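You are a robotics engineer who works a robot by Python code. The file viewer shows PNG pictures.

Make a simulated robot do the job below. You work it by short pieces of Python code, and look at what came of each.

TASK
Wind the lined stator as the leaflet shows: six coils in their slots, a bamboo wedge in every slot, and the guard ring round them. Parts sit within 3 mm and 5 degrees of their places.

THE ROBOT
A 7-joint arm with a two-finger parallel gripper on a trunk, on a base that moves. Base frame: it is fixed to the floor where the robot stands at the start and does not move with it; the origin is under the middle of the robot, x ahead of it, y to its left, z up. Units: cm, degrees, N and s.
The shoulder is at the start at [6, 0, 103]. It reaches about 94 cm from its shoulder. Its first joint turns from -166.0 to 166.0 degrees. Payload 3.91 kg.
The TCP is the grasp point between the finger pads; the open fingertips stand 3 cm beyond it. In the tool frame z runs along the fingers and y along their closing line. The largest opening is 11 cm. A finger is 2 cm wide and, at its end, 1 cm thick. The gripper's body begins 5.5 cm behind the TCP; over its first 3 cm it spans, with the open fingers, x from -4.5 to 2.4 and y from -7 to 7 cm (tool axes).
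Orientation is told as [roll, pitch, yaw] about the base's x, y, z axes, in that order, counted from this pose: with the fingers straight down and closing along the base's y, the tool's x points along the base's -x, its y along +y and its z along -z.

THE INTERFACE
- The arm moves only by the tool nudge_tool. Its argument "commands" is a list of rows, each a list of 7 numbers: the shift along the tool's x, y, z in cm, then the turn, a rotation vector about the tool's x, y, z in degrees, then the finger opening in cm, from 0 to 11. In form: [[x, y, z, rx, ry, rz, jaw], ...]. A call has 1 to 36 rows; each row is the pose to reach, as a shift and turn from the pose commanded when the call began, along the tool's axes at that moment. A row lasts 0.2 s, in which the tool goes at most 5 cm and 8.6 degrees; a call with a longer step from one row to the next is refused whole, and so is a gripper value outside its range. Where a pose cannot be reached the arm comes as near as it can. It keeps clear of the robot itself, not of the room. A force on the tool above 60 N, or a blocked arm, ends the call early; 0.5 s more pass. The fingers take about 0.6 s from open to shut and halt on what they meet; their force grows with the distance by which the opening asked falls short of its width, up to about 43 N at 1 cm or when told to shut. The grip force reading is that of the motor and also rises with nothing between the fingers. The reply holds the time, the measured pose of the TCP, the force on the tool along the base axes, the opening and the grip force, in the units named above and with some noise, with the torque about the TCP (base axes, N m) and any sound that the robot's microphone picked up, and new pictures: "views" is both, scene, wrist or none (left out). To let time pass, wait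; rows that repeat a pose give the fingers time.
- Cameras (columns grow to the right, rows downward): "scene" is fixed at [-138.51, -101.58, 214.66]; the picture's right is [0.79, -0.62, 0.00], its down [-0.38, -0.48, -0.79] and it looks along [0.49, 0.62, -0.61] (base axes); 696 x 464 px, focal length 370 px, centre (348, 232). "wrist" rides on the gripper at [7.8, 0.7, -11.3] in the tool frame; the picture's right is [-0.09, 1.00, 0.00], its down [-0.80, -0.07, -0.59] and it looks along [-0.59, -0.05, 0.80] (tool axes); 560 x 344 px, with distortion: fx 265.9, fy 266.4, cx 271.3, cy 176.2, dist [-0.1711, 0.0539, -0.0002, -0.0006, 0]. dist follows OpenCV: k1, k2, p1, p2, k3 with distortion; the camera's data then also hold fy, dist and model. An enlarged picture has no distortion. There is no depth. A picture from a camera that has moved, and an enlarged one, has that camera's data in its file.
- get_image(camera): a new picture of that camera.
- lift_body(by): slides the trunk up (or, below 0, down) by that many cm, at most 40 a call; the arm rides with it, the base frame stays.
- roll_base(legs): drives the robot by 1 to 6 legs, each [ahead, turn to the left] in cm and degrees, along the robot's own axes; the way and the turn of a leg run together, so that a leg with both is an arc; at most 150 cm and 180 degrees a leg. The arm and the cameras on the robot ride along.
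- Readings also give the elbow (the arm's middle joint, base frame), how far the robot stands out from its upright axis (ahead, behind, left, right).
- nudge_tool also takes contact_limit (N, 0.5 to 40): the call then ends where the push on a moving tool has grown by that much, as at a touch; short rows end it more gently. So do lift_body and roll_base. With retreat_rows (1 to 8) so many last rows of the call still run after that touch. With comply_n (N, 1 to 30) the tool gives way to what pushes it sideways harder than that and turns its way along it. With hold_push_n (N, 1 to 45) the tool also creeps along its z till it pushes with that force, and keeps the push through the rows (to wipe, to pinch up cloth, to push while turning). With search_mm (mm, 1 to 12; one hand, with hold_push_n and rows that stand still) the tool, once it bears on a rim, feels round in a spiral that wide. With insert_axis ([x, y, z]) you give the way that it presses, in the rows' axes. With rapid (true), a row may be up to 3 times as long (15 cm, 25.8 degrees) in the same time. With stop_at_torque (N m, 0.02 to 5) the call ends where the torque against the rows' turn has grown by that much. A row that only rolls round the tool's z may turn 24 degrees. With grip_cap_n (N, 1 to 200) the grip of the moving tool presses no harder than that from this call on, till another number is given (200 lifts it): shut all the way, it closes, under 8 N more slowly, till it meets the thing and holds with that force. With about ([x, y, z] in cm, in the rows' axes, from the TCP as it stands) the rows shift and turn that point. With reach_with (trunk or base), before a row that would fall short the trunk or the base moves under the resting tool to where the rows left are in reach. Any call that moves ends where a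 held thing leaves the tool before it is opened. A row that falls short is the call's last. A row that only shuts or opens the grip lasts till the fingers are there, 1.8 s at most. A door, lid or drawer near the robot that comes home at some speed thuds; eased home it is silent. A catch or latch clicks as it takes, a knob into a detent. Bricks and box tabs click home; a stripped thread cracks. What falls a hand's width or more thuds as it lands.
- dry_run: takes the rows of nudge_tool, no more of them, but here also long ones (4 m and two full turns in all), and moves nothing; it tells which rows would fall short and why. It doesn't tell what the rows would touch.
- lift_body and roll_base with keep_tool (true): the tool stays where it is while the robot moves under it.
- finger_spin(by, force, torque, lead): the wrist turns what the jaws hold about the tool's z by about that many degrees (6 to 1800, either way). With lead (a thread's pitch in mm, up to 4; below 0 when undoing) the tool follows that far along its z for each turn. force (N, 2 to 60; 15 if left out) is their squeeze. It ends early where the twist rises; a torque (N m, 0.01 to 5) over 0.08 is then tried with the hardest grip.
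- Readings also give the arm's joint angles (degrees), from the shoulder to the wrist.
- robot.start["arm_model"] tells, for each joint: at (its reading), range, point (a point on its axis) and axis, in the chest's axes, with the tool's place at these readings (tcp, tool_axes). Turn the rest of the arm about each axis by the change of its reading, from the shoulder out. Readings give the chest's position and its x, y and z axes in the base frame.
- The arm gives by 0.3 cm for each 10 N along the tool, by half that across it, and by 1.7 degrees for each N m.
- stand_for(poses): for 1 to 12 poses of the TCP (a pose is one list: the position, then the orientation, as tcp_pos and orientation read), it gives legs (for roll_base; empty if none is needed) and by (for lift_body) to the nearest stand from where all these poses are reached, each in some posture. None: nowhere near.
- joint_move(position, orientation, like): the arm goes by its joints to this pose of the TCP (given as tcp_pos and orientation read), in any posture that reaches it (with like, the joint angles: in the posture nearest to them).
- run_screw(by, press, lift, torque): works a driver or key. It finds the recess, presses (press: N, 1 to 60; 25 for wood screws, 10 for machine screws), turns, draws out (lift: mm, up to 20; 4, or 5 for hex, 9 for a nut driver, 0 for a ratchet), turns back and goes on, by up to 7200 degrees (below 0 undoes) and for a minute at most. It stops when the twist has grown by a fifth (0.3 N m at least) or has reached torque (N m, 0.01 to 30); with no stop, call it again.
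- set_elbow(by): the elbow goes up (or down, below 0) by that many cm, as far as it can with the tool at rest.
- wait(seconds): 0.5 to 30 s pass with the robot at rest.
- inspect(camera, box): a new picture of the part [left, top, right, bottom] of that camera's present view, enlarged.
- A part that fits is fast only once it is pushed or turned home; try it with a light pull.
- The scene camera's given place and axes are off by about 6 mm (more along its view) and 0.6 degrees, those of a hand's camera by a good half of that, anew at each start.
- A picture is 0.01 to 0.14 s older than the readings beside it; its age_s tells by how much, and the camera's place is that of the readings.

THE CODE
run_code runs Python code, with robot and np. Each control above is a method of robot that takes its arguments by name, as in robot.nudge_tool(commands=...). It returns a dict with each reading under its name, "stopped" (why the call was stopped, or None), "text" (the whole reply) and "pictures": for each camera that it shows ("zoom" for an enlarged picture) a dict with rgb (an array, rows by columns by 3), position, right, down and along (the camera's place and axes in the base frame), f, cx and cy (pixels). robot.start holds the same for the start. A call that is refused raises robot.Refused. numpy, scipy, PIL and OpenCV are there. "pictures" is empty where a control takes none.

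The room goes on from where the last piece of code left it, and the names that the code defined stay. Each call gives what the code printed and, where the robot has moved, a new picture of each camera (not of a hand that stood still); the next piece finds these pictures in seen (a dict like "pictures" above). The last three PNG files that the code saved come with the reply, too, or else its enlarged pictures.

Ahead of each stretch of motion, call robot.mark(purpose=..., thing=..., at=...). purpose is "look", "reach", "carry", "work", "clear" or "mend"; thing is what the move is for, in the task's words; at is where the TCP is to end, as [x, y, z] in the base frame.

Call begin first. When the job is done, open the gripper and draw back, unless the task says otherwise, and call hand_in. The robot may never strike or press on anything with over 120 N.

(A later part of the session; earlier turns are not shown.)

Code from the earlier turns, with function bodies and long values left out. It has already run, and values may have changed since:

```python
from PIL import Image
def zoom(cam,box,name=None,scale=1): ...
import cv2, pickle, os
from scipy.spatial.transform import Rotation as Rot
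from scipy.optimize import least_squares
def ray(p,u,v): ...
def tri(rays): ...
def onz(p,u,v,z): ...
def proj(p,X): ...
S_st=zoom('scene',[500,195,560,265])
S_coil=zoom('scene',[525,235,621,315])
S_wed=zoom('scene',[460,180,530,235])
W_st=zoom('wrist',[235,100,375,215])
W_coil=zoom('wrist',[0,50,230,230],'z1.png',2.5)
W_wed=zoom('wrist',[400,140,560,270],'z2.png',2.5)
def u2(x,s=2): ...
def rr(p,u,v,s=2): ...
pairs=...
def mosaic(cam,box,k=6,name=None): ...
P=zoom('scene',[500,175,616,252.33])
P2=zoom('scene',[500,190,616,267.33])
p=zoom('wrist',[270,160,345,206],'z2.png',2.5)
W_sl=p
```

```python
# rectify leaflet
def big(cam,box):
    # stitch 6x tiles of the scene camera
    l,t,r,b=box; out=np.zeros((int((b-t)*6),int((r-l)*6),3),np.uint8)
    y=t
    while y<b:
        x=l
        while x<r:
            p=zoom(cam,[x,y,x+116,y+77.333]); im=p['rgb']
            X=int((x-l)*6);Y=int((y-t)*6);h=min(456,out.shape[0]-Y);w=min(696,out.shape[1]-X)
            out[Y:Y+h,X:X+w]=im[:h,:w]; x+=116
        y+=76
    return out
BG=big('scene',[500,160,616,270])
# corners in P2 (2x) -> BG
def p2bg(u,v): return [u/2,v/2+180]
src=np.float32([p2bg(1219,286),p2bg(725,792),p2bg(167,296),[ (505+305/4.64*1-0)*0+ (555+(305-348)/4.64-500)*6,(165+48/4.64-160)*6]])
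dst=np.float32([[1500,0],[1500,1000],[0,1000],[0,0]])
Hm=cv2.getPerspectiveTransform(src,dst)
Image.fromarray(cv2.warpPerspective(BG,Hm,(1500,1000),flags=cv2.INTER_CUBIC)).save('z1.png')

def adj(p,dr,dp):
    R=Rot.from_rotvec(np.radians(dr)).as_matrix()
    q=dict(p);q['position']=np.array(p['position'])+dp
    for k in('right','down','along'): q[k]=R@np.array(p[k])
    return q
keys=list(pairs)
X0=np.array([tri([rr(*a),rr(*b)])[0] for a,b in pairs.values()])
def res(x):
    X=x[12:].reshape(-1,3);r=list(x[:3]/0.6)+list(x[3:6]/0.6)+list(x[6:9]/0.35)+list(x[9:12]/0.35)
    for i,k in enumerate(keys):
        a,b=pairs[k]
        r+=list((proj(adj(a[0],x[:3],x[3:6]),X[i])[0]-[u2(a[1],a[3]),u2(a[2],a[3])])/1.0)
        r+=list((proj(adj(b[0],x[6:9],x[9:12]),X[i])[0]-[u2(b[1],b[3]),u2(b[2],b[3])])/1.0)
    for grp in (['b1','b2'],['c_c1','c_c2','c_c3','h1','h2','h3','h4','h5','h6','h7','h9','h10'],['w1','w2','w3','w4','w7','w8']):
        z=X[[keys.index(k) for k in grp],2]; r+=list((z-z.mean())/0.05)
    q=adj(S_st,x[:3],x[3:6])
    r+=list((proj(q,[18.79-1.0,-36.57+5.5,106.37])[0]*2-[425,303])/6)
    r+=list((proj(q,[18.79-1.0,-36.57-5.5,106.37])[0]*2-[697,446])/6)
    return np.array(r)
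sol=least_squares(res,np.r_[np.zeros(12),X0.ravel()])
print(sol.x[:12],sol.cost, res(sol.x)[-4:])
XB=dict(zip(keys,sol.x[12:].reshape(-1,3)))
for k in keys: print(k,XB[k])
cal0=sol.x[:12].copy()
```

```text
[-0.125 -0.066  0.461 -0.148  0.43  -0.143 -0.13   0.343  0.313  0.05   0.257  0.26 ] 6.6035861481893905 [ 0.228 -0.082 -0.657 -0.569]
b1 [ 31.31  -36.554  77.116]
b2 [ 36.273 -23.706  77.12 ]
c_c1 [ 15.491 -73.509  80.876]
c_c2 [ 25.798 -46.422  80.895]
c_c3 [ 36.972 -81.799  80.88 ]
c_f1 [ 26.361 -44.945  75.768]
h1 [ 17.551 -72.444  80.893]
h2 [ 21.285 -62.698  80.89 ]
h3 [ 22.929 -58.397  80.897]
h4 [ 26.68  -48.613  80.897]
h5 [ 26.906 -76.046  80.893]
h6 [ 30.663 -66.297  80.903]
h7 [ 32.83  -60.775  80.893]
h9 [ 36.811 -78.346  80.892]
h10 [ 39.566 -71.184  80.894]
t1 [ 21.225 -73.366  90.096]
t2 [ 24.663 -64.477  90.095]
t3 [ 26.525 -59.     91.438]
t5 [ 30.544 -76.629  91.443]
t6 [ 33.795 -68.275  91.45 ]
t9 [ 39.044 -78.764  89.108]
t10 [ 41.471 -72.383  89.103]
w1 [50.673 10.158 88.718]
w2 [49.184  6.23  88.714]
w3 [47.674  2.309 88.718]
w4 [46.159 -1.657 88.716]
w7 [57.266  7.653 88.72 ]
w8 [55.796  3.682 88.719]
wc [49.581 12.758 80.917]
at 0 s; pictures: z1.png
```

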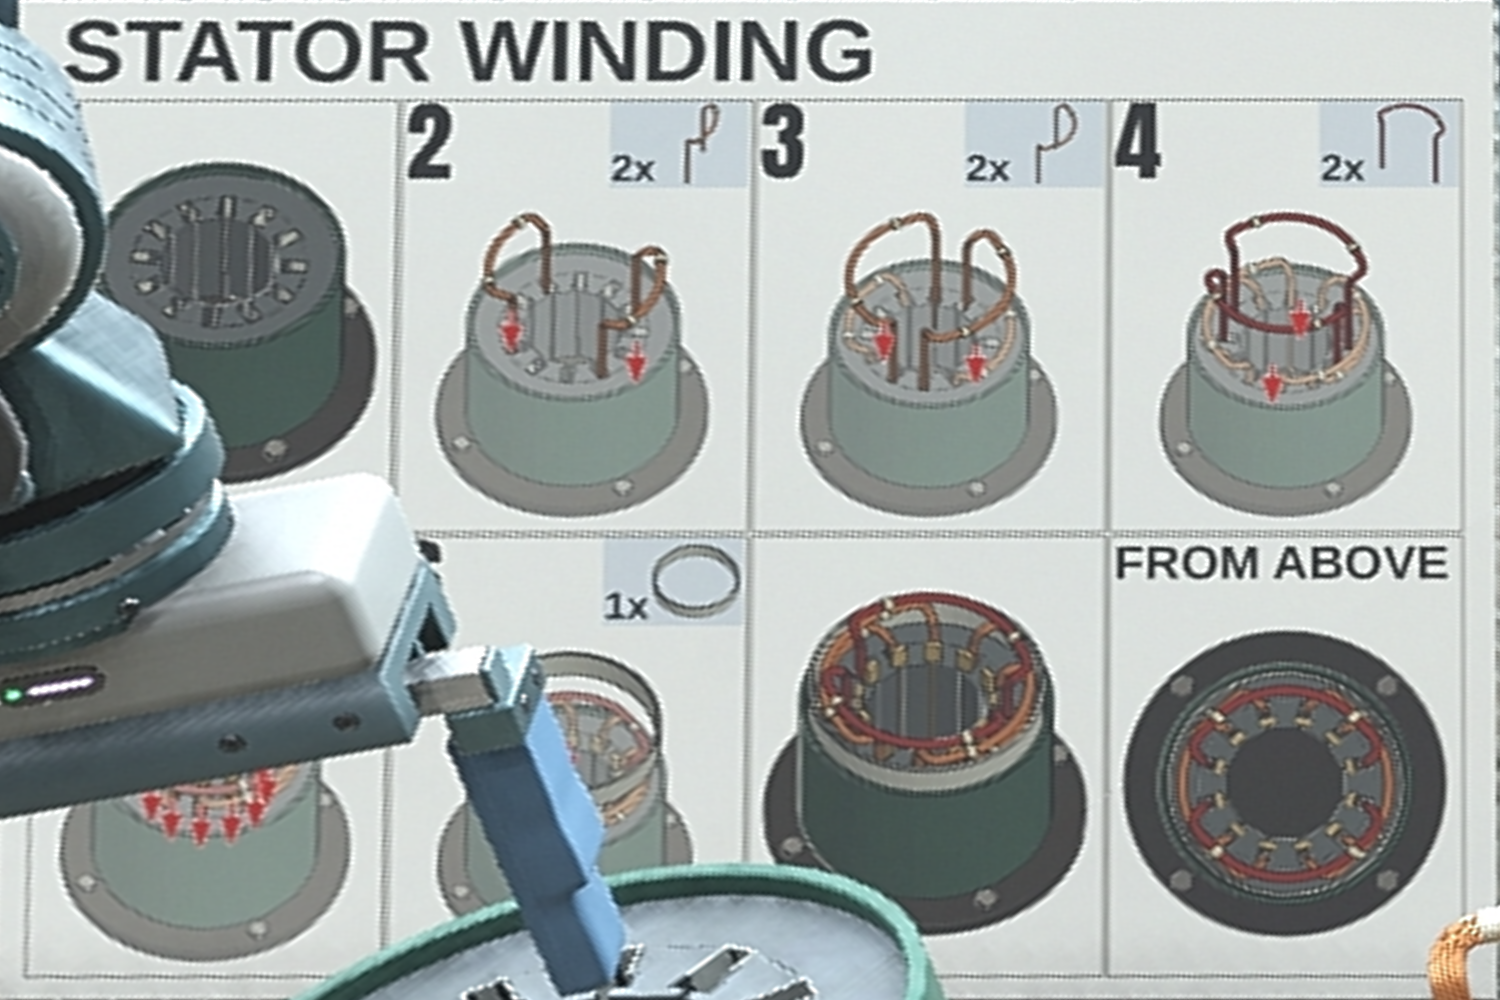

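```python
def cS(p): return adj(p,cal0[:3],cal0[3:6])
def cW0(p): return adj(p,cal0[6:9],cal0[9:12])
def ortho(p,c,z,half,n=700,ang=0):
    # top view: image right = bench-right, image up = bench-away when ang = heading
    a=np.radians(ang);fw=np.array([np.cos(a),np.sin(a),0]);rt=np.array([np.sin(a),-np.cos(a),0])
    g=(np.arange(n)-(n-1)/2)*(2*half/n)
    U,V=np.meshgrid(g,g)
    X=np.array([c[0],c[1],z])+U[...,None]*rt-V[...,None]*fw
    uv=proj(p,X.reshape(-1,3)).reshape(n,n,2).astype(np.float32)
    return cv2.remap(p['rgb'],uv[...,0],uv[...,1],cv2.INTER_CUBIC)
d=XB['h4']-XB['h1'];HD=np.degrees(np.arctan2(d[1],d[0]))-90;print('bench heading',HD)
a=np.radians(HD);FW=np.array([np.cos(a),np.sin(a),0]);LF=np.array([-np.sin(a),np.cos(a),0])
m=(XB['b1']+XB['b2'])/2;L=np.linalg.norm(XB['b1']-XB['b2']);C0=m+FW*L/2;print(C0,L)
Sx=zoom('scene',[500,215,552,250])
for z in np.arange(85,88,0.2):
    A=ortho(cW0(W_st),C0,z,6,300,HD).astype(float).mean(2);B=ortho(cS(Sx),C0,z,6,300,HD).astype(float).mean(2)
    g=(np.arange(300)-149.5)*0.04;U,V=np.meshgrid(g,g);Mk=(V>1)&(np.hypot(U,V)>3.5)&(np.hypot(U,V)<6.2)
    print(round(z,1),round(np.corrcoef(A[Mk],B[Mk])[0,1],3),end=' | ')
```

```text
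bench heading -20.96074001478756
[ 40.222 -32.593  77.118] 13.772830148932654
85.0 -0.254 | 85.2 -0.284 | 85.4 -0.291 | 85.6 -0.291 | 85.8 -0.296 | 86.0 -0.271 | 86.2 -0.193 | 86.4 -0.046 | 86.6 0.125 | 86.8 0.307 | 87.0 0.42 | 87.2 0.521 | 87.4 0.634 | 87.6 0.873 | 87.8 0.919 |
at 0 s; pictures: 021_zoom.png
```

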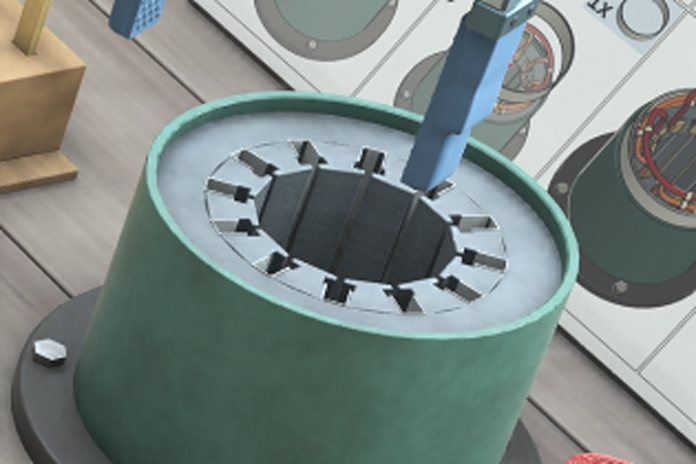

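```python
for z in np.arange(87.5,88.1,0.05):
    A=ortho(cW0(W_st),C0,z,6,300,HD).astype(float).mean(2);B=ortho(cS(Sx),C0,z,6,300,HD).astype(float).mean(2)
    print(round(z,2),round(np.corrcoef(A[Mk],B[Mk])[0,1],3),end=' | ')
ZF=87.75
def grid(im,half,step=1.0,col=(255,255,0)):
    im=im.copy();n=im.shape[0]
    ov=im.copy()
    for t in np.arange(-np.floor(half/step)*step,half+1e-6,step):
        k=int(round((n-1)/2+t*n/(2*half)));cv2.line(ov,(k,0),(k,n),col,1);cv2.line(ov,(0,k),(n,k),col,1)
    return cv2.addWeighted(im,0.7,ov,0.3,0)
Image.fromarray(grid(ortho(cS(Sx),C0,ZF,10,1000,HD),10)).save('z1.png')
Image.fromarray(grid(ortho(cW0(W_sl),C0,ZF,7,1400,HD),7)[600:]).save('z2.png')
pts={'linL':(680,165),'linR':(789,165),'endL':(667,279),'endR':(777,280),'gL0':(648,275),'gR0':(790,276),'gL1':(637,324),'gR1':(785,324),'oL':(691,347),'oR':(728,347),
'B_gl0':(134,647),'B_gl1':(189,647),'B_gr0':(131,747),'B_gr1':(184,748),'B_lin0':(131,665),'B_lin1':(129,739),'B_o0':(215,687),'B_o1':(215,710)}
for k,(u,v) in pts.items():
    X=onz(cW0(W_sl),u2(u,2.5),u2(v,2.5),ZF)-C0; print(k,np.array([X@FW,X@LF]),np.hypot(X[0],X[1]).round(3),np.degrees(np.arctan2(X@LF,X@FW)).round(2))
```

```text
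87.5 0.756 | 87.55 0.818 | 87.6 0.873 | 87.65 0.914 | 87.7 0.936 | 87.75 0.938 | 87.8 0.919 | 87.85 0.882 | 87.9 0.835 | 87.95 0.784 | 88.0 0.731 | 88.05 0.68 | linL [-5.567 -1.934] 5.893 -160.84
linR [-5.818 -1.074] 5.917 -169.54
endL [-4.45  -1.627] 4.738 -159.91
endR [-4.698 -0.741] 4.756 -171.04
gL0 [-4.444 -1.794] 4.792 -158.02
gR0 [-4.768 -0.652] 4.812 -172.21
gL1 [-3.939 -1.704] 4.292 -156.61
gR1 [-4.289 -0.509] 4.32 -173.24
oL [-3.84  -1.182] 4.018 -162.9
oR [-3.928 -0.882] 4.026 -167.35
B_gl0 [ 0.654 -4.73 ] 4.775 -82.12
B_gl1 [ 0.517 -4.263] 4.294 -83.08
B_gr0 [ 1.787 -4.413] 4.761 -67.95
B_gr1 [ 1.664 -3.952] 4.288 -67.16
B_lin0 [ 0.862 -4.695] 4.773 -79.6
B_lin1 [ 1.701 -4.458] 4.772 -69.12
B_o0 [ 0.897 -3.902] 4.004 -77.05
B_o1 [ 1.155 -3.82 ] 3.991 -73.18
at 0 s; pictures: z1.png, z2.png
```

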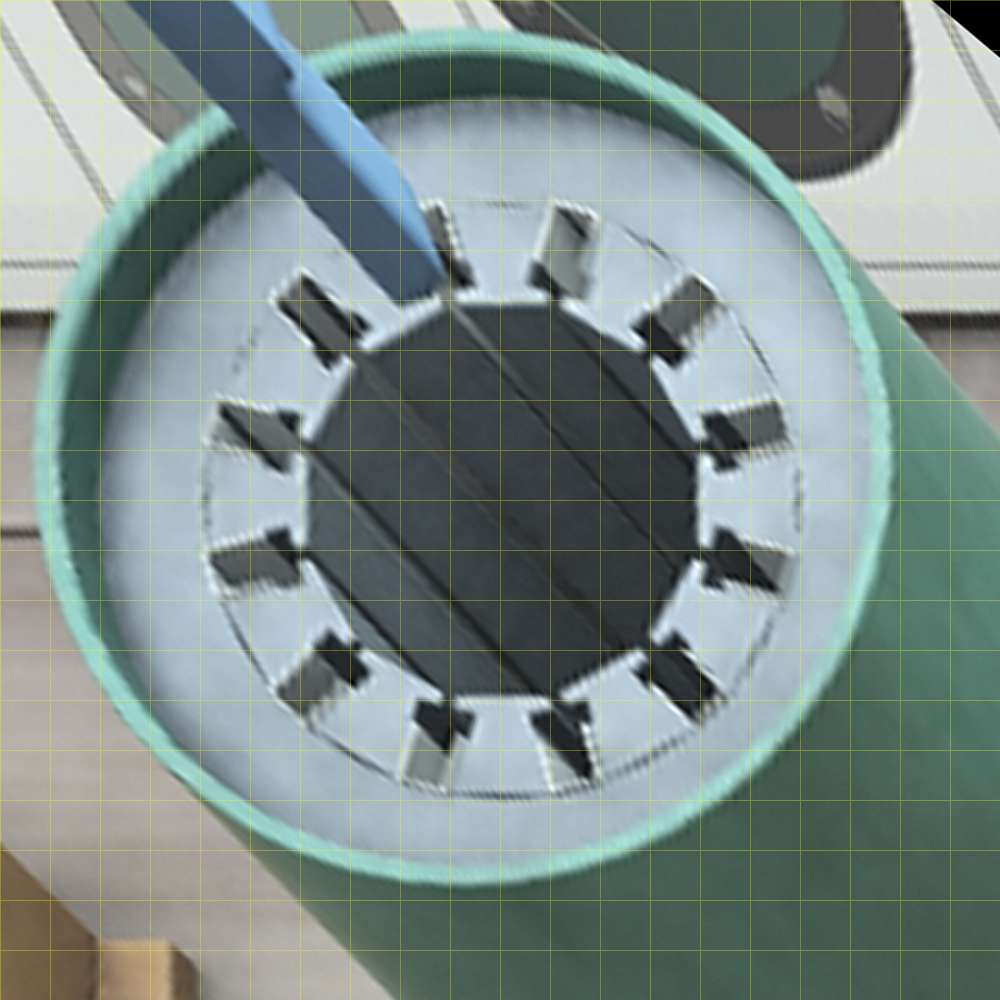

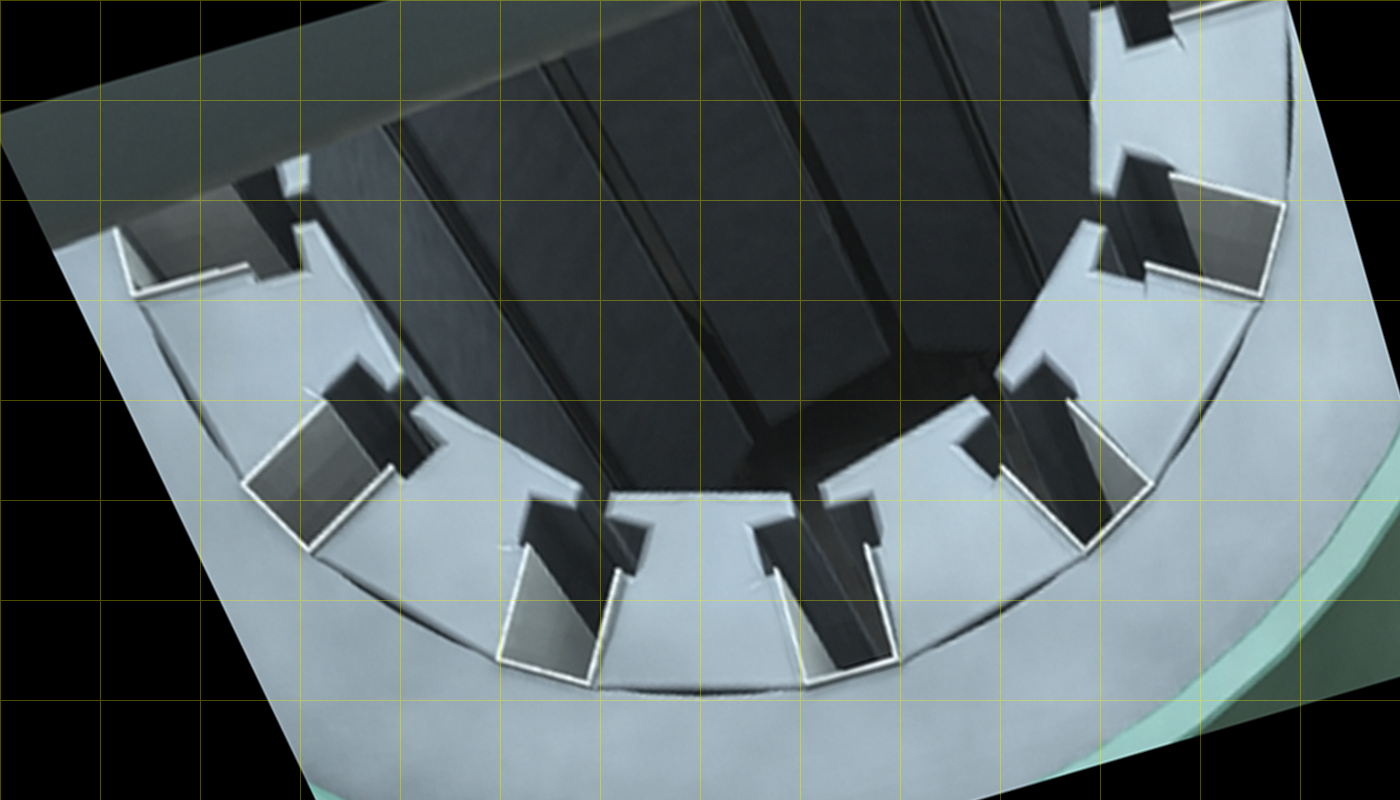

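```python
ZF=87.73
def B(X):
    X=np.array(X,float);d=X-np.r_[C0[:2],0];return np.array([d@FW,d@LF,X[2]])
def Wd(s,t,z): return np.r_[C0[:2],0]+s*FW+t*LF+np.array([0,0,z])
for k in keys: print(k,B(XB[k]))
print('holes8,11,12',[B(onz(cS(S_coil),u2(u),u2(v),80.89)) for u,v in [(472,346),(805,436),(633,282)]])
print('ties',[B(onz(cS(S_coil),u2(u),u2(v),z)) for u,v,z in [(421,189,91.44),(700,308,89.1),(582,208,89.1),(948,258,90.1),(783,124,90.1)]])
print('wedge tops',[B(onz(cS(S_wed),u2(u),u2(v),88.72)) for u,v in [(622,445),(691,509),(655,294),(722,353),(790,415),(860,477)]])
print('rack base',B(onz(cS(S_coil),u2(181),u2(429),75.77)))
W0=robot.start['pictures']['wrist']
for u,v in [(60,4),(200,41),(400,98),(540,158)]: print('edge',B(onz(cW0(W0),u,v,75.3)))
for z in (77.5,78,78.5): print('ring',[B(onz(cS(S_wed),u2(u),u2(v),z)) for u,v in [(620,295),(770,222),(900,437),(1020,330),(700,388)]])
Image.fromarray(grid(ortho(cS(S_wed),Wd(14,33,0),78.2,14,900,HD),14)).save('z1.png')
p=zoom('scene',[350,170,560,380],'z2.png',2)
```

```text
b1 [-6.905 -6.886 77.116]
b2 [-6.867  6.886 77.12 ]
c_c1 [ -8.459 -47.055  80.876]
c_c2 [ -8.522 -18.074  80.895]
c_c3 [ 14.567 -47.112  80.88 ]
c_f1 [ -8.525 -16.493  75.768]
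h1 [ -6.915 -45.324  80.893]
h2 [ -6.915 -34.887  80.89 ]
h3 [ -6.918 -30.283  80.897]
h4 [ -6.915 -19.804  80.897]
h5 [  3.11  -45.341  80.893]
h6 [  3.13  -34.893  80.903]
h7 [  3.178 -28.961  80.893]
h9 [ 13.181 -43.945  80.892]
h10 [ 13.192 -36.271  80.894]
t1 [ -3.155 -44.871  90.096]
t2 [ -3.124 -35.34   90.095]
t3 [ -3.344 -29.559  91.438]
t5 [  6.715 -44.584  91.443]
t6 [  6.762 -35.62   91.45 ]
t9 [ 15.416 -43.536  89.108]
t10 [ 15.399 -36.71   89.103]
w1 [-5.535 43.661 88.718]
w2 [-5.519 39.46  88.714]
w3 [-5.527 35.259 88.718]
w4 [-5.523 31.013 88.716]
w7 [ 1.519 43.68  88.72 ]
w8 [ 1.566 39.446 88.719]
wc [-7.484 45.698 80.917]
holes8,11,12 [array([  3.106, -21.211,  80.89 ]), array([ 13.199, -30.307,  80.89 ]), array([ 13.347, -19.714,  80.89 ])]
ties [array([ -3.423, -20.618,  91.44 ]), array([  5.323, -28.57 ,  89.1  ]), array([  5.193, -21.685,  89.1  ]), array([ 16.904, -29.787,  90.1  ]), array([ 16.917, -20.341,  90.1  ])]
wedge tops [array([-5.51 , 26.788, 88.72 ]), array([-5.505, 22.545, 88.72 ]), array([ 1.501, 35.233, 88.72 ]), array([ 1.53, 31.03, 88.72]), array([ 1.475, 26.76 , 88.72 ]), array([ 1.491, 22.588, 88.72 ])]
rack base [ -8.221 -17.977  75.77 ]
edge [-16.962 -45.753  75.3  ]
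edge [-16.617 -22.759  75.3  ]
edge [-17.517  13.445  75.3  ]
edge [-16.37   53.975  75.3  ]
ring [array([12.935, 50.13 , 77.5  ]), array([22.125, 53.25 , 77.5  ]), array([17.544, 37.988, 77.5  ]), array([26.924, 43.284, 77.5  ]), array([12.036, 43.254, 77.5  ])]
ring [array([12.368, 49.48 , 78.   ]), array([21.524, 52.589, 78.   ]), array([16.96 , 37.382, 78.   ]), array([26.305, 42.659, 78.   ]), array([11.472, 42.629, 78.   ])]
ring [array([11.801, 48.83 , 78.5  ]), array([20.924, 51.927, 78.5  ]), array([16.376, 36.776, 78.5  ]), array([25.687, 42.034, 78.5  ]), array([10.908, 42.004, 78.5  ])]
at 0 s; pictures: z1.png, z2.png
```

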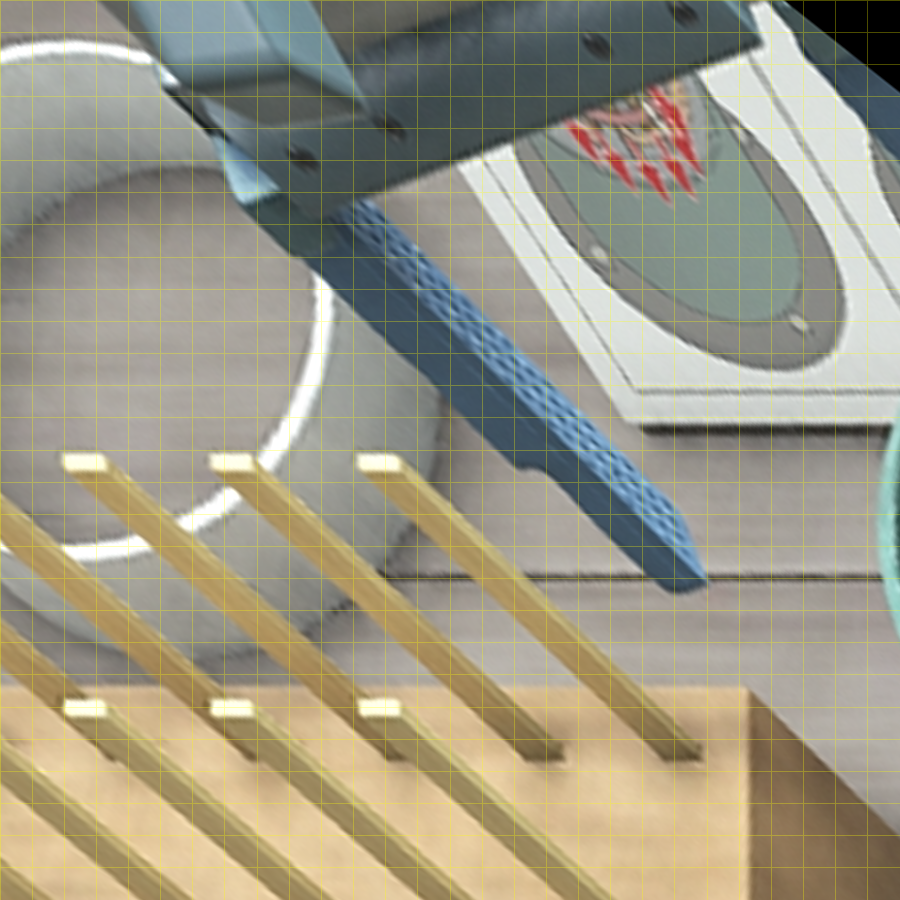

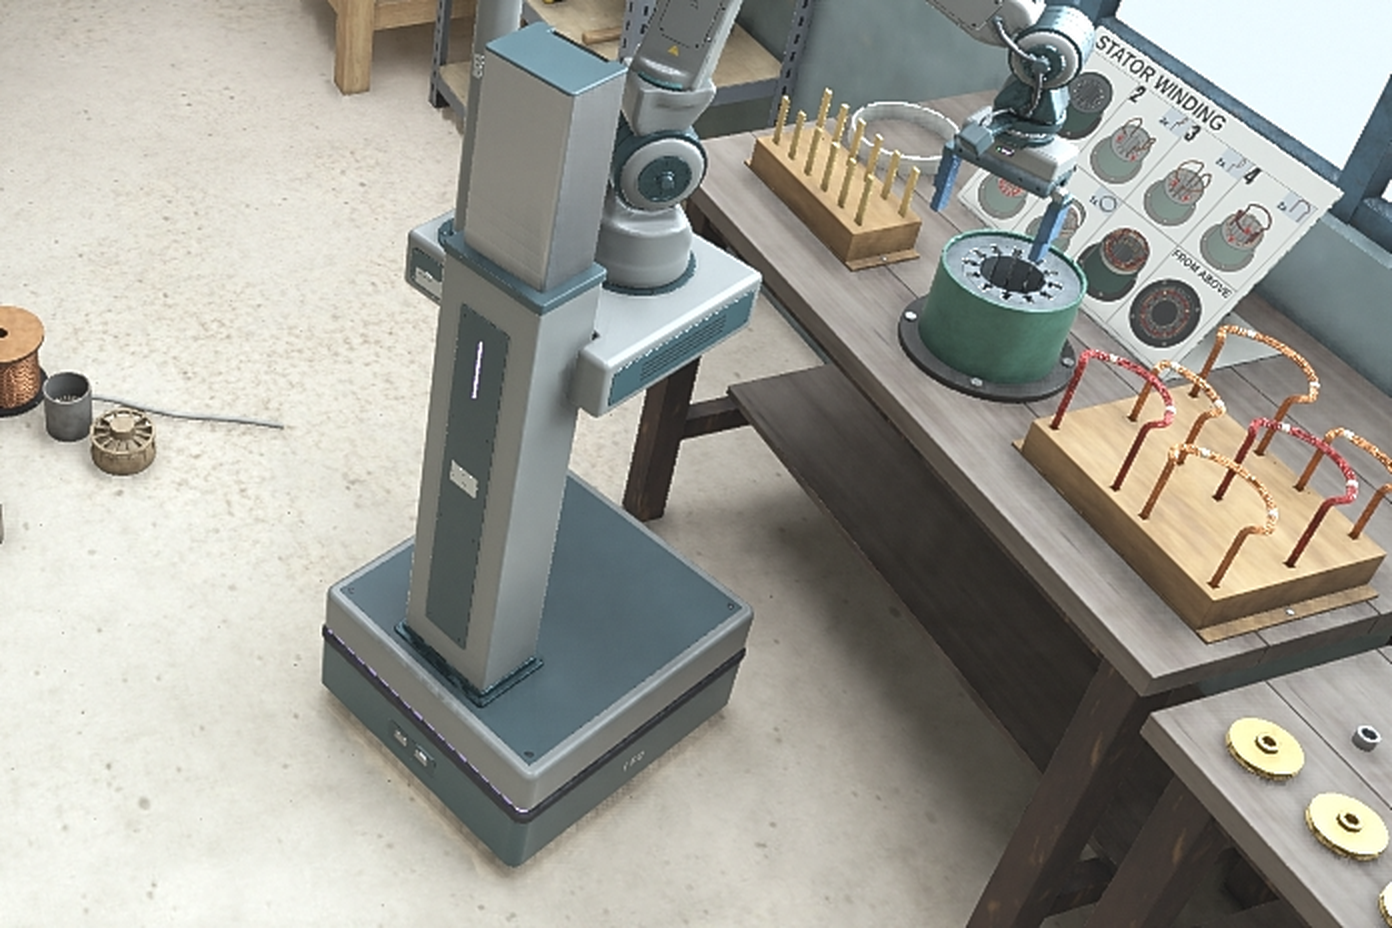

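```python
q=cS(p)
for nm,u,v,z in [('legL',663,518,0),('legL',623,510,0),('base RF',727,705,2),('base RB',512,867,2),('edge',1143,678,75.3),('edge',690,163,75.3)]:
    X=onz(q,u2(u),u2(v),z);print(nm,X,B(X))
for z in (18,22,26,30): print('shelf',z,B(onz(q,u2(728),u2(385),z)),B(onz(q,u2(1050),u2(770),z)))
for z in (20,24,28): print('base top RF',z,onz(q,u2(754),u2(608),z))
for z in (72,76,80): print('chest RF',z,onz(q,u2(761),u2(272),z))
def pose(s,t,z,yaw): return list(Wd(s,t,z))+[0,0,yaw+HD]
poses=[pose(16.2,-40.1,91.5,90),pose(16.2,-40.1,100,90),pose(-1.4,-40.1,100,-90),pose(1.5,43.7,98,90),pose(11,45,80,90),pose(11,45,98,90),pose(0,6.9,92,0),pose(-6.7,0,102,90)]
r=robot.stand_for(poses=poses);print(r['text'])
```

```text
legL [49.208 12.996  0.   ] [-7.917 45.787  0.   ]
legL [45.014 18.695 -0.   ] [-13.873  49.608  -0.   ]
base RF [ 24.017 -21.075   2.   ] [-19.254   4.959   2.   ]
base RB [-23.496 -20.53    2.   ] [-63.817 -11.529   2.   ]
edge [  5.501 -73.154  75.3  ] [-17.914 -50.298  75.3  ]
edge [43.972 19.415 75.3  ] [-15.103  49.908  75.3  ]
shelf 18 [ 8.061 57.305 18.   ] [  9.364 -27.928  18.   ]
shelf 22 [ 4.996 53.533 22.   ] [  6.273 -29.965  22.   ]
shelf 26 [ 1.931 49.761 26.   ] [  3.181 -32.002  26.   ]
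shelf 30 [-1.134 45.989 30.   ] [  0.09  -34.039  30.   ]
base top RF 20 [ 28.086 -18.691  20.   ]
base top RF 24 [ 24.657 -20.387  24.   ]
base top RF 28 [ 21.228 -22.083  28.   ]
chest RF 72 [34.489 -2.034 72.   ]
chest RF 76 [29.629 -4.816 76.   ]
chest RF 80 [24.77  -7.598 80.   ]
legs: [[0.0, -71.6], [23.72, 0.0], [0.0, 71.6]]
by: 0.0
at 0 s; pictures: scene, wrist
```

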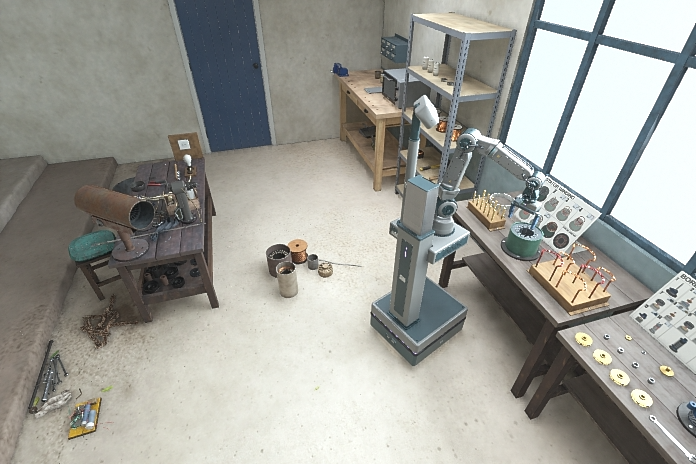

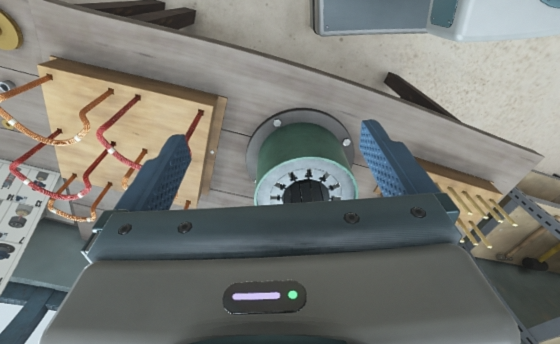

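```python
Wf=zoom('wrist',[160,105,400,190]);Wfl=zoom('wrist',[150,115,243,172]);Wfr=zoom('wrist',[330,105,423,162])
START=dict(pos=np.array(robot.start['tcp_pos']),ori=np.array(robot.start['orientation']))
S_all={k:zoom('scene',b) for k,b in dict(st=[490,200,606,277.33],coil=[515,235,631,312.33],wed=[455,175,571,252.33]).items()}
robot.mark(purpose='reach',thing='stator and coil rack (stand before the bench)',at=[-7.6,-56.7,109.4])
r=robot.roll_base(legs=[[0,-97],[16.1,0],[0,62]])
print(r['text'])
```

```text
time: 8.3
tcp_pos: [-9.43, -56.4, 109.34]
orientation: [0.0, 0.0, -37.2]
force: [-0.9, -0.2, 0.1]
ft_torque: [0.02, -0.01, -0.03]
width: 10.99
finger_force: 0.1
joint angles: [32.5, 3.1, -39.5, 111.9, 2.1, 65.7, -72.8]
elbow: [2.01, -25.09, 140.66]
trunk travel left (down, up): [-47.5, 13.5]
robot x, y, heading: [-1.81, -15.65, -37.5]
stands out: [25.7, 25.1, 25.8, 43.6]
chest position: [-2.49, -15.8, 103.08]
chest axes: [[0.7968, -0.6043, 0.0], [0.6043, 0.7968, 0.0002], [-0.0001, -0.0001, 1.0]]
at 8 s; pictures: scene, wrist, 028_zoom.png, 029_zoom.png, 030_zoom.png
```

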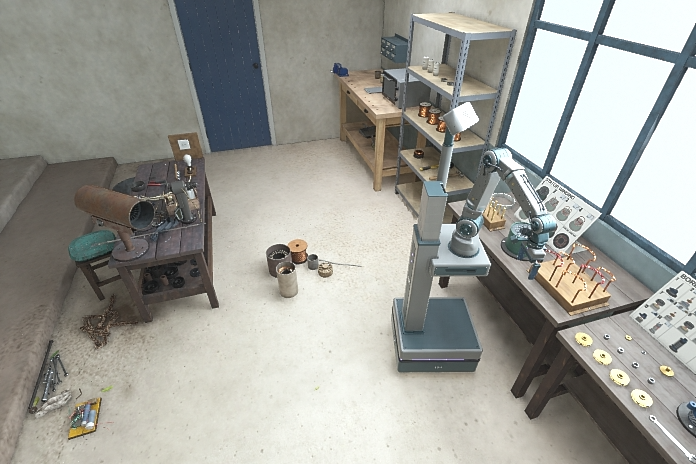

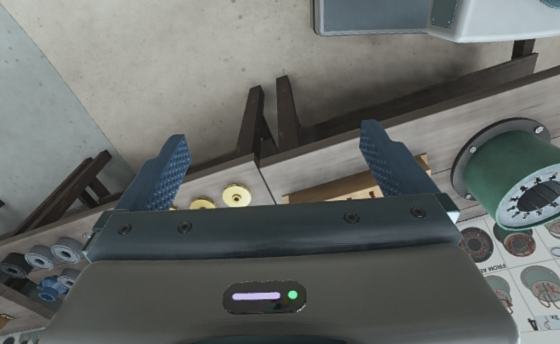

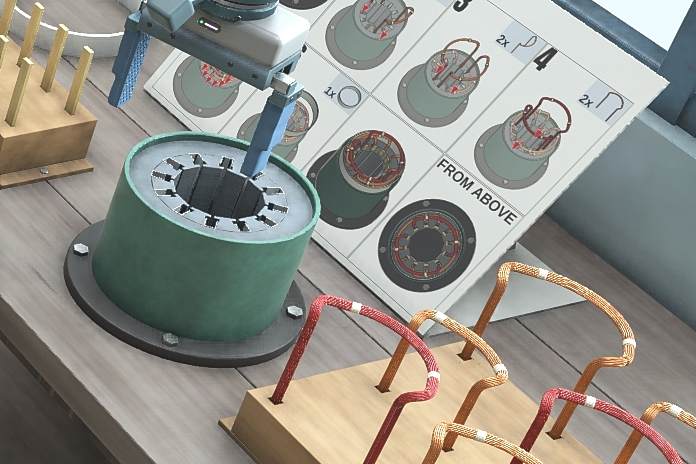

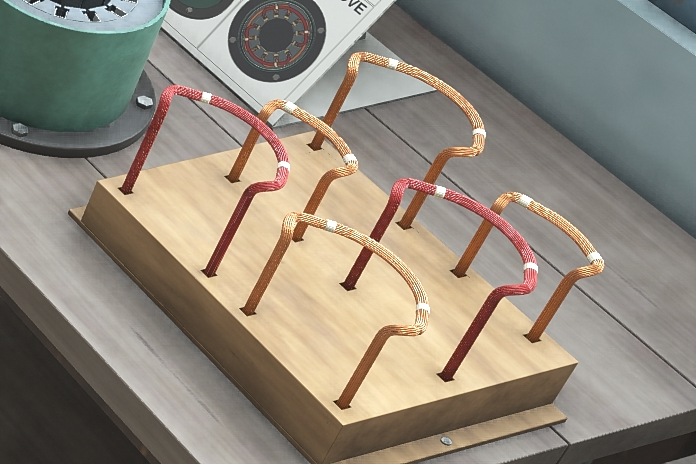

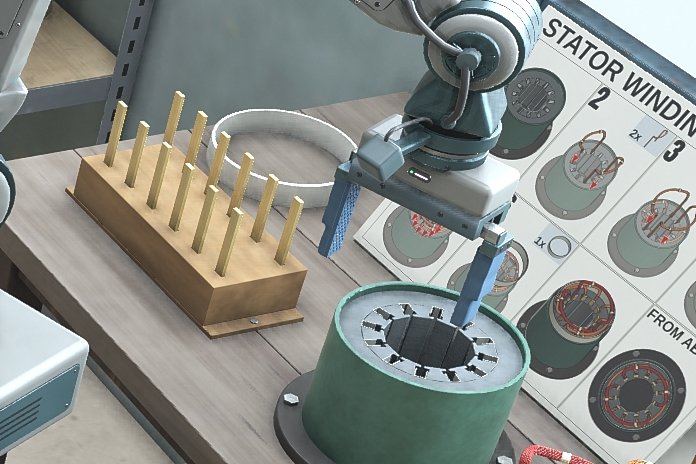

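```python
R1=robot.get_image(camera='wrist');print({k:v for k,v in R1.items() if k not in('pictures','text')})
W1=zoom('wrist',[440,105,560,235],'z1.png',2.5)
print({a:b for a,b in W1.items() if a!='rgb'})
Image.fromarray(grid(ortho(cW0(W1),C0,ZF,10,1000,HD),10)).save('z2.png')
Image.fromarray(np.vstack([cv2.resize(Wfl['rgb'],None,fx=2,fy=2,interpolation=cv2.INTER_CUBIC),cv2.resize(Wfr['rgb'],None,fx=2,fy=2,interpolation=cv2.INTER_CUBIC)])).save('z3.png')
print(Wfl['f'],Wfr['f'])
```

```text
{'stopped': None, 'taken': ''}
{'position': array([-15.22, -51.19, 120.54]), 'right': array([0.672, 0.741, 0.001]), 'down': array([ 0.595, -0.54 ,  0.596]), 'along': array([ 0.442, -0.4  , -0.803]), 'f': 607.8, 'cx': -214.5, 'cy': 187.8, 'age_s': 0.087}
1512.3 1439.2
at 8 s; pictures: z1.png, z2.png, z3.png
```

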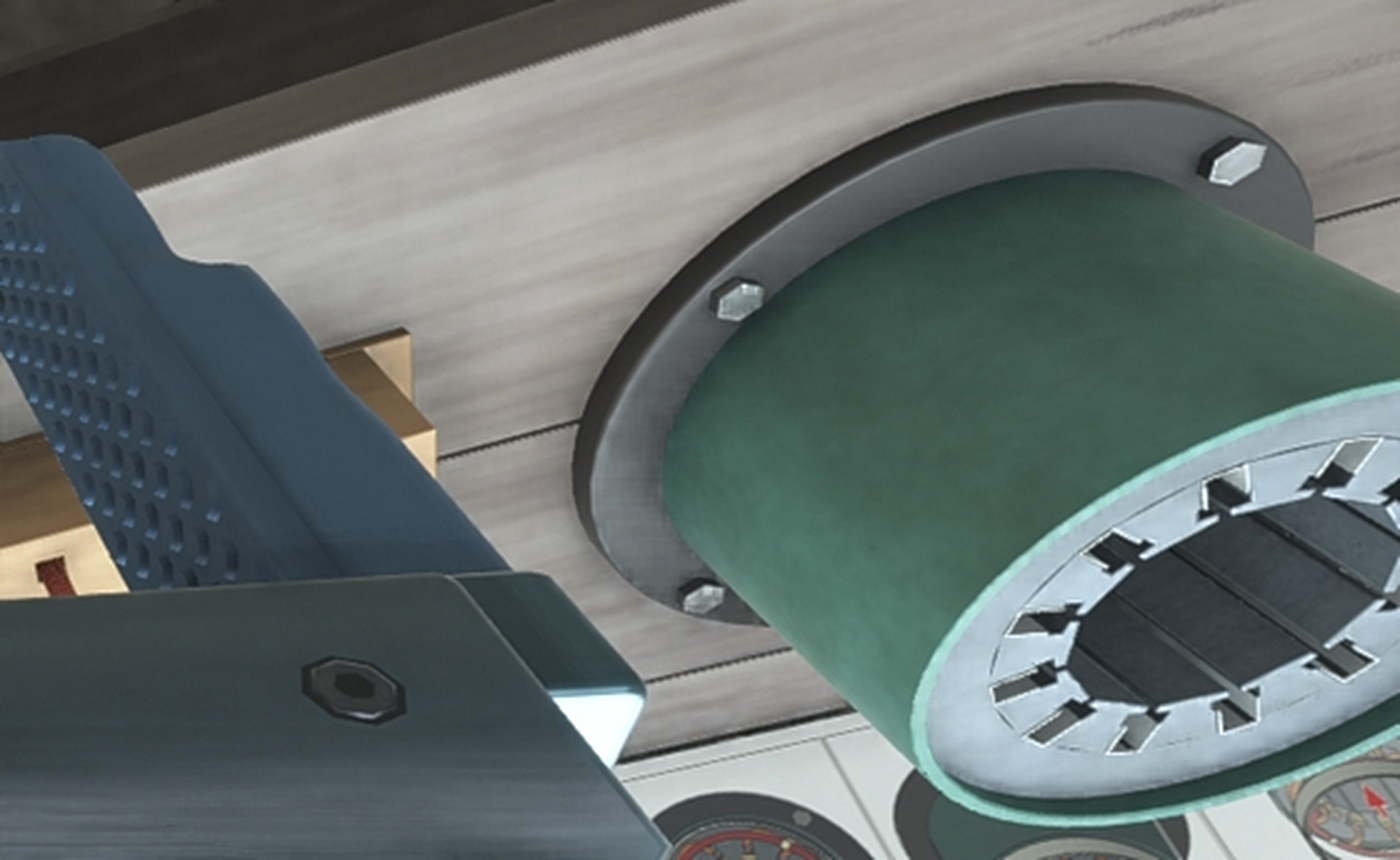

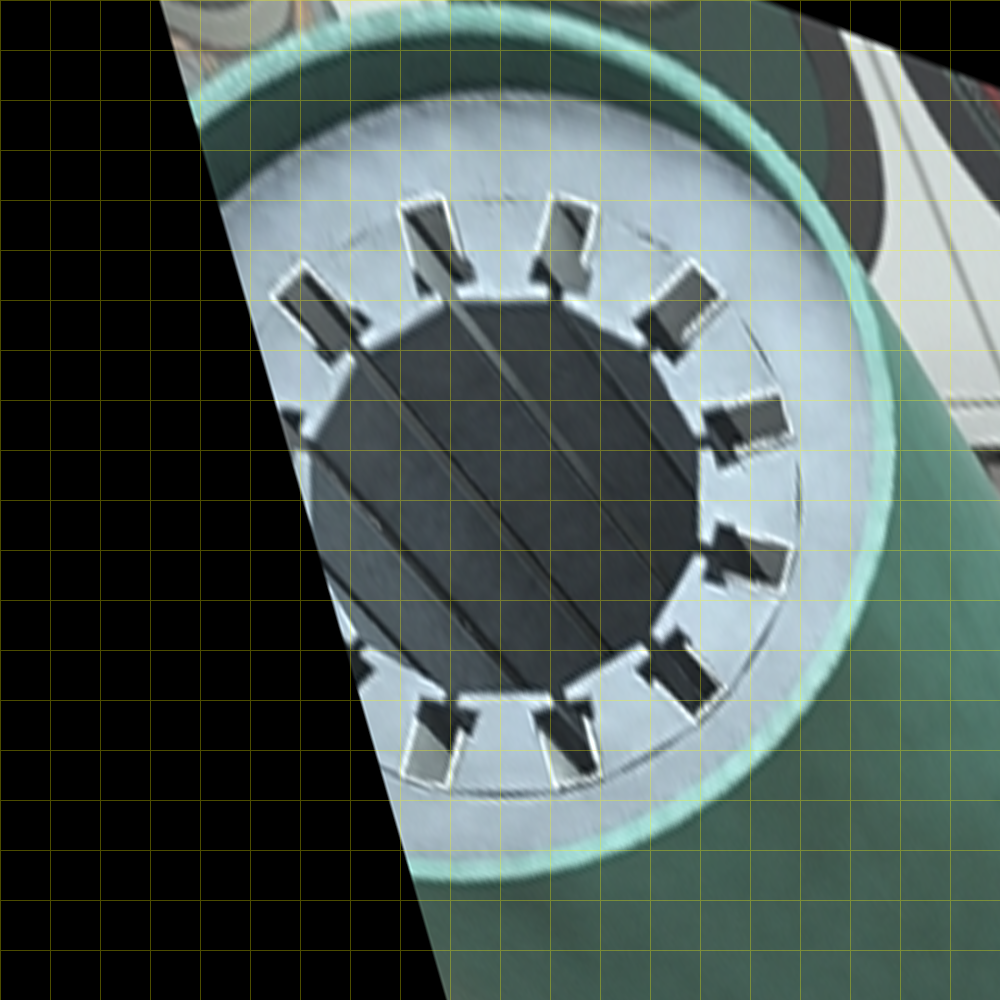

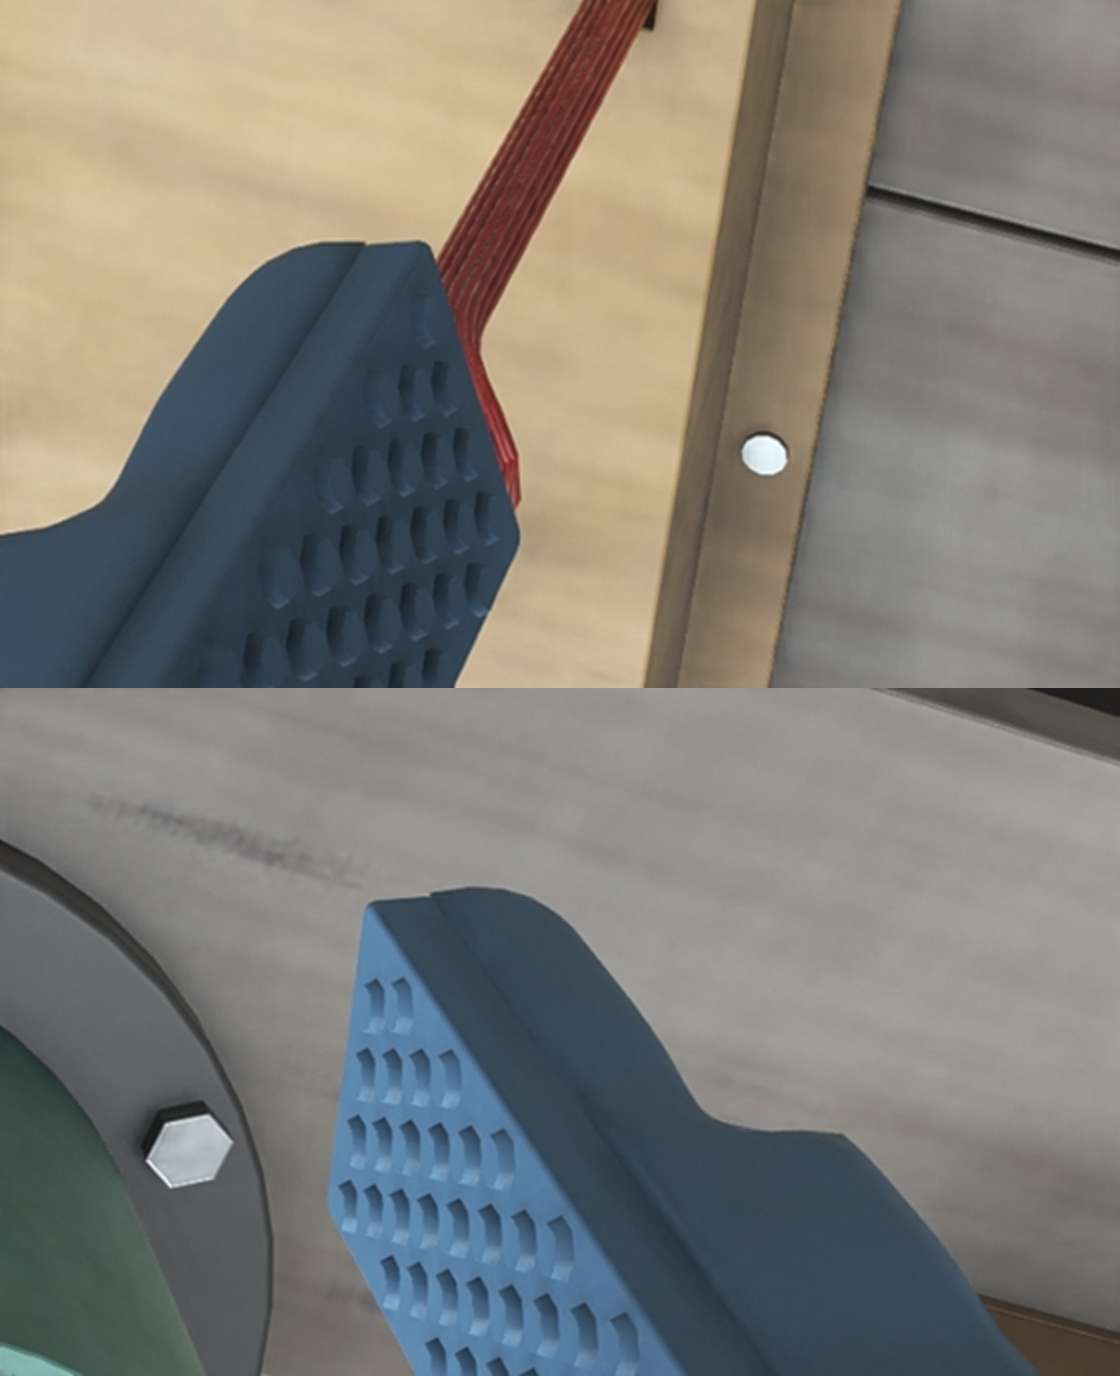

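```python
R_DOWN=np.array([[-1,0,0],[0,1,0],[0,0,-1.]])
def oriR(o): return Rot.from_euler('xyz',o,degrees=True).as_matrix()@R_DOWN
def camR(p):
    M=np.c_[p['right'],p['down'],p['along']];U,_,V=np.linalg.svd(M);return U@V
mounts=[]
def add_mount(rd,p):
    R=oriR(rd['orientation']);mounts.append((R.T@camR(p),R.T@(np.array(p['position'])-rd['tcp_pos'])))
add_mount(robot.start,W0);add_mount(r,W1)
for a,b in mounts: print(a.T,b)
MR=Rot.from_matrix([m[0] for m in mounts]).mean().as_matrix();MP=np.mean([m[1] for m in mounts],0)
def toolpose(p):
    R=camR(p)@MR.T;return np.array(p['position'])-R@MP,R
def camtool(p,c):
    # camera of picture p in the tool frame, with calibration c (rotvec deg, shift cm, tool axes)
    Rm=Rot.from_rotvec(np.radians(c[:3])).as_matrix()@MR
    q=dict(p);q['position']=MP+c[3:6];q['right'],q['down'],q['along']=Rm.T
    return q
def camworld(p,c,dT=None):
    P,R=toolpose(p)
    if dT is not None: P=P+dT[3:6];R=Rot.from_rotvec(np.radians(dT[:3])).as_matrix()@R
    q=camtool(p,c);q['position']=P+R@q['position']
    for k in('right','down','along'): q[k]=R@q[k]
    return q
fing=[(Wfl,428,240,(1,-5.5,3)),(Wfl,521,540,(-1,-5.5,3)),(Wfr,368,215,(1,5.5,3)),(Wfr,327,524,(-1,5.5,3))]
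c0=np.r_[R_DOWN.T@cal0[6:9],R_DOWN.T@cal0[9:12]]
for c in (np.zeros(6),c0):
    for p_,u,v,X in fing: print(X,onz(camtool(p_,c),u2(u),u2(v),3.0))
def fres(c,w=1.0):
    out=list(c[:3]/0.35)+list(c[3:6]/0.35)
    for p_,u,v,X in fing: out+=list((proj(camtool(p_,c),np.array(X)*[c[6],1,1])[0]-[u2(u),u2(v)])/w)
    return np.array(out)
s_=least_squares(fres,np.r_[np.zeros(6),1]);print(s_.x,fres(s_.x)[6:],c0)
```

```text
[[-0.088  0.996 -0.002]
 [-0.8   -0.072 -0.596]
 [-0.594 -0.051  0.803]] [  7.7     0.51  -11.191]
[[-0.087  0.996 -0.001]
 [-0.8   -0.071 -0.596]
 [-0.593 -0.051  0.803]] [  7.762   0.649 -11.2  ]
(1, -5.5, 3) [ 0.888 -5.318  3.   ]
(-1, -5.5, 3) [-0.978 -5.335  3.   ]
(1, 5.5, 3) [0.834 5.359 3.   ]
(-1, 5.5, 3) [-1.061  5.354  3.   ]
(1, -5.5, 3) [ 0.779 -5.153  3.   ]
(-1, -5.5, 3) [-1.11  -5.155  3.   ]
(1, 5.5, 3) [0.796 5.69  3.   ]
(-1, 5.5, 3) [-1.119  5.692  3.   ]
[ 0.183  0.083 -0.252  0.291  0.02  -0.428  0.966] [-0.501 -0.339  0.466  0.455  0.064  0.482  0.002 -0.609] [ 0.13   0.343 -0.313 -0.05   0.257 -0.26 ]
at 8 s; pictures: none, as the robot has not moved
```

```python
def Rz(a): return Rot.from_euler('z',a,degrees=True).as_matrix()
def st2pose(x):
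    return Wd(x[0],x[1],x[2]),Rz(x[3]+HD)@R_DOWN@Rot.from_rotvec(np.radians([x[4],x[5],0])).as_matrix()
def pose2st(P,R,jaw,psi0=0):
    M=R@R_DOWN.T;psi=np.degrees(np.arctan2(M[1,0]-M[0,1],M[0,0]+M[1,1]))-HD
    psi=psi0+(psi-psi0+180)%360-180
    rv=np.degrees(Rot.from_matrix((Rz(psi+HD)@R_DOWN).T@R).as_rotvec())
    return np.r_[B(P),psi,rv[0],rv[1],jaw]
def meas(rd,psi0=None):
    return pose2st(np.array(rd['tcp_pos']),oriR(rd['orientation']),rd['width'],CMD[3] if psi0 is None else psi0)
CMD=pose2st(np.array(r['tcp_pos']),oriR(r['orientation']),11.0)
IDX=dict(s=0,t=1,z=2,psi=3,a=4,b=5,jaw=6)
def prof(u,ramp):
    u=np.clip(u,0,1);v=1/(1-ramp)
    f=lambda x: v*(x/2-ramp/(2*np.pi)*np.sin(np.pi*x/ramp))
    return np.where(u<ramp,f(u),np.where(u>1-ramp,1-f(1-u),v*(u-ramp/2)))
def plan(segs,start=None):
    # segs: dicts with absolute targets (s,t,z,psi,a,b,jaw), v (cm/row), ov (rows of overlap with the one before), n
    x0=np.array(CMD if start is None else start,float);cur=x0.copy();parts=[];tend=0
    for g in segs:
        tg=cur.copy()
        for k,i in IDX.items():
            if k in g: tg[i]=g[k]
        d=tg-cur;need=max(np.linalg.norm(d[:3])/g.get('v',4.2),np.linalg.norm(d[3:6])/g.get('w',7.8),abs(d[6])/3.0)
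        n=g.get('n') or int(np.ceil(max(need+min(3,need),2)))
        ramp=min(0.5,3.0/n);t0=max(0,tend-g.get('ov',0));parts.append((d,t0,n,ramp));tend=max(tend,t0+n);cur=tg
    T=np.arange(1,tend+1)
    return x0+sum(np.outer(prof((T-t0)/n,ramp),d) for d,t0,n,ramp in parts)
def rows_of(path):
    P0,R0=st2pose(CMD);rows=[];prev=np.zeros(3)
    for x in path:
        P,R=st2pose(x);rv=np.degrees(Rot.from_matrix(R0.T@R).as_rotvec())
        n=np.linalg.norm(rv)
        if n>90 and rv@prev<0: rv=rv*(n-360)/n
        prev=rv
        rows.append([round(float(v),4) for v in np.r_[R0.T@(P-P0),rv,np.clip(x[6],0,11)]])
    return rows
LOG=[]
def show(rd):
    m=meas(rd);F=np.array(rd['force'])
    print('t',rd['time'],'stopped',rd['stopped'],'| cmd',CMD.round(2),'| meas',m.round(2),'| F(s,t,z)',np.array([F@FW,F@LF,F[2]]).round(1),'T',rd['ft_torque'],'grip',rd['finger_force'])
    extra=[l for l in rd['text'].split('\n') if l.split(':')[0] not in ('time','tcp_pos','orientation','force','ft_torque','width','finger_force','joint angles','elbow','trunk travel left (down, up)','robot x, y, heading','stands out','chest position','chest axes')]
    if extra: print('   ',extra)
def run(path,quiet=False,**kw):
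    global CMD,LAST
    path=np.atleast_2d(path)
    for i in range(0,len(path),36):
        ch=path[i:i+36]
        rd=robot.nudge_tool(commands=rows_of(ch),**kw);LAST=rd
        if rd['stopped'] or 'hold_push_n' in kw or 'comply_n' in kw:
            j=ch[-1][6];CMD=meas(rd,ch[-1][3]);CMD[6]=j
        else: CMD=ch[-1].copy()
        LOG.append((CMD.copy(),{k:v for k,v in rd.items() if k!='pictures'}))
        if not quiet: show(rd)
        if rd['stopped']: break
    return rd
def go(segs,**kw): return run(plan(segs),**kw)
def mark(purpose,thing,s,t,z): robot.mark(purpose=purpose,thing=thing,at=[round(float(v),1) for v in Wd(s,t,z)])
print(CMD)
path=plan([dict(s=6.2,t=-25.1,psi=-90,a=0,b=0,jaw=3.2),dict(z=98.5,ov=8,n=9)])
print(len(path));print(robot.dry_run(commands=rows_of(path))['text'])
mark('reach','small orange coil',6.2,-25.1,91.5)
rd=run(path,views='wrist');print(rd['joint angles'],rd['chest position'])
add_mount(rd,rd['pictures']['wrist']);print(mounts[-1][1])
W2=zoom('wrist',[130,0,430,200],'z1.png',2.5);add_mount(rd,W2);print(mounts[-1][1])
```

```text
[-37.85  -39.993 109.34  -16.239   0.      0.     11.   ]
16
every row is in reach
t 11.8 stopped None | cmd [  6.2 -25.1  98.5 -90.    0.    0.    3.2] | meas [  6.33 -25.12  98.6  -89.84   0.1    0.     3.29] | F(s,t,z) [ 0.1  1.  -1.4] T [-0.03, 0.01, -0.03] grip 0.0
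    ["joints allow a turn about the tool's z of: [160.0, -280.0]"]
[-1.9, 28.2, -17.6, 96.0, 9.7, 57.4, 54.7] [-2.46, -15.8, 103.08]
[  7.715   0.719 -11.191]
[  7.715   0.719 -11.191]
at 12 s; pictures: scene, wrist, z1.png
```

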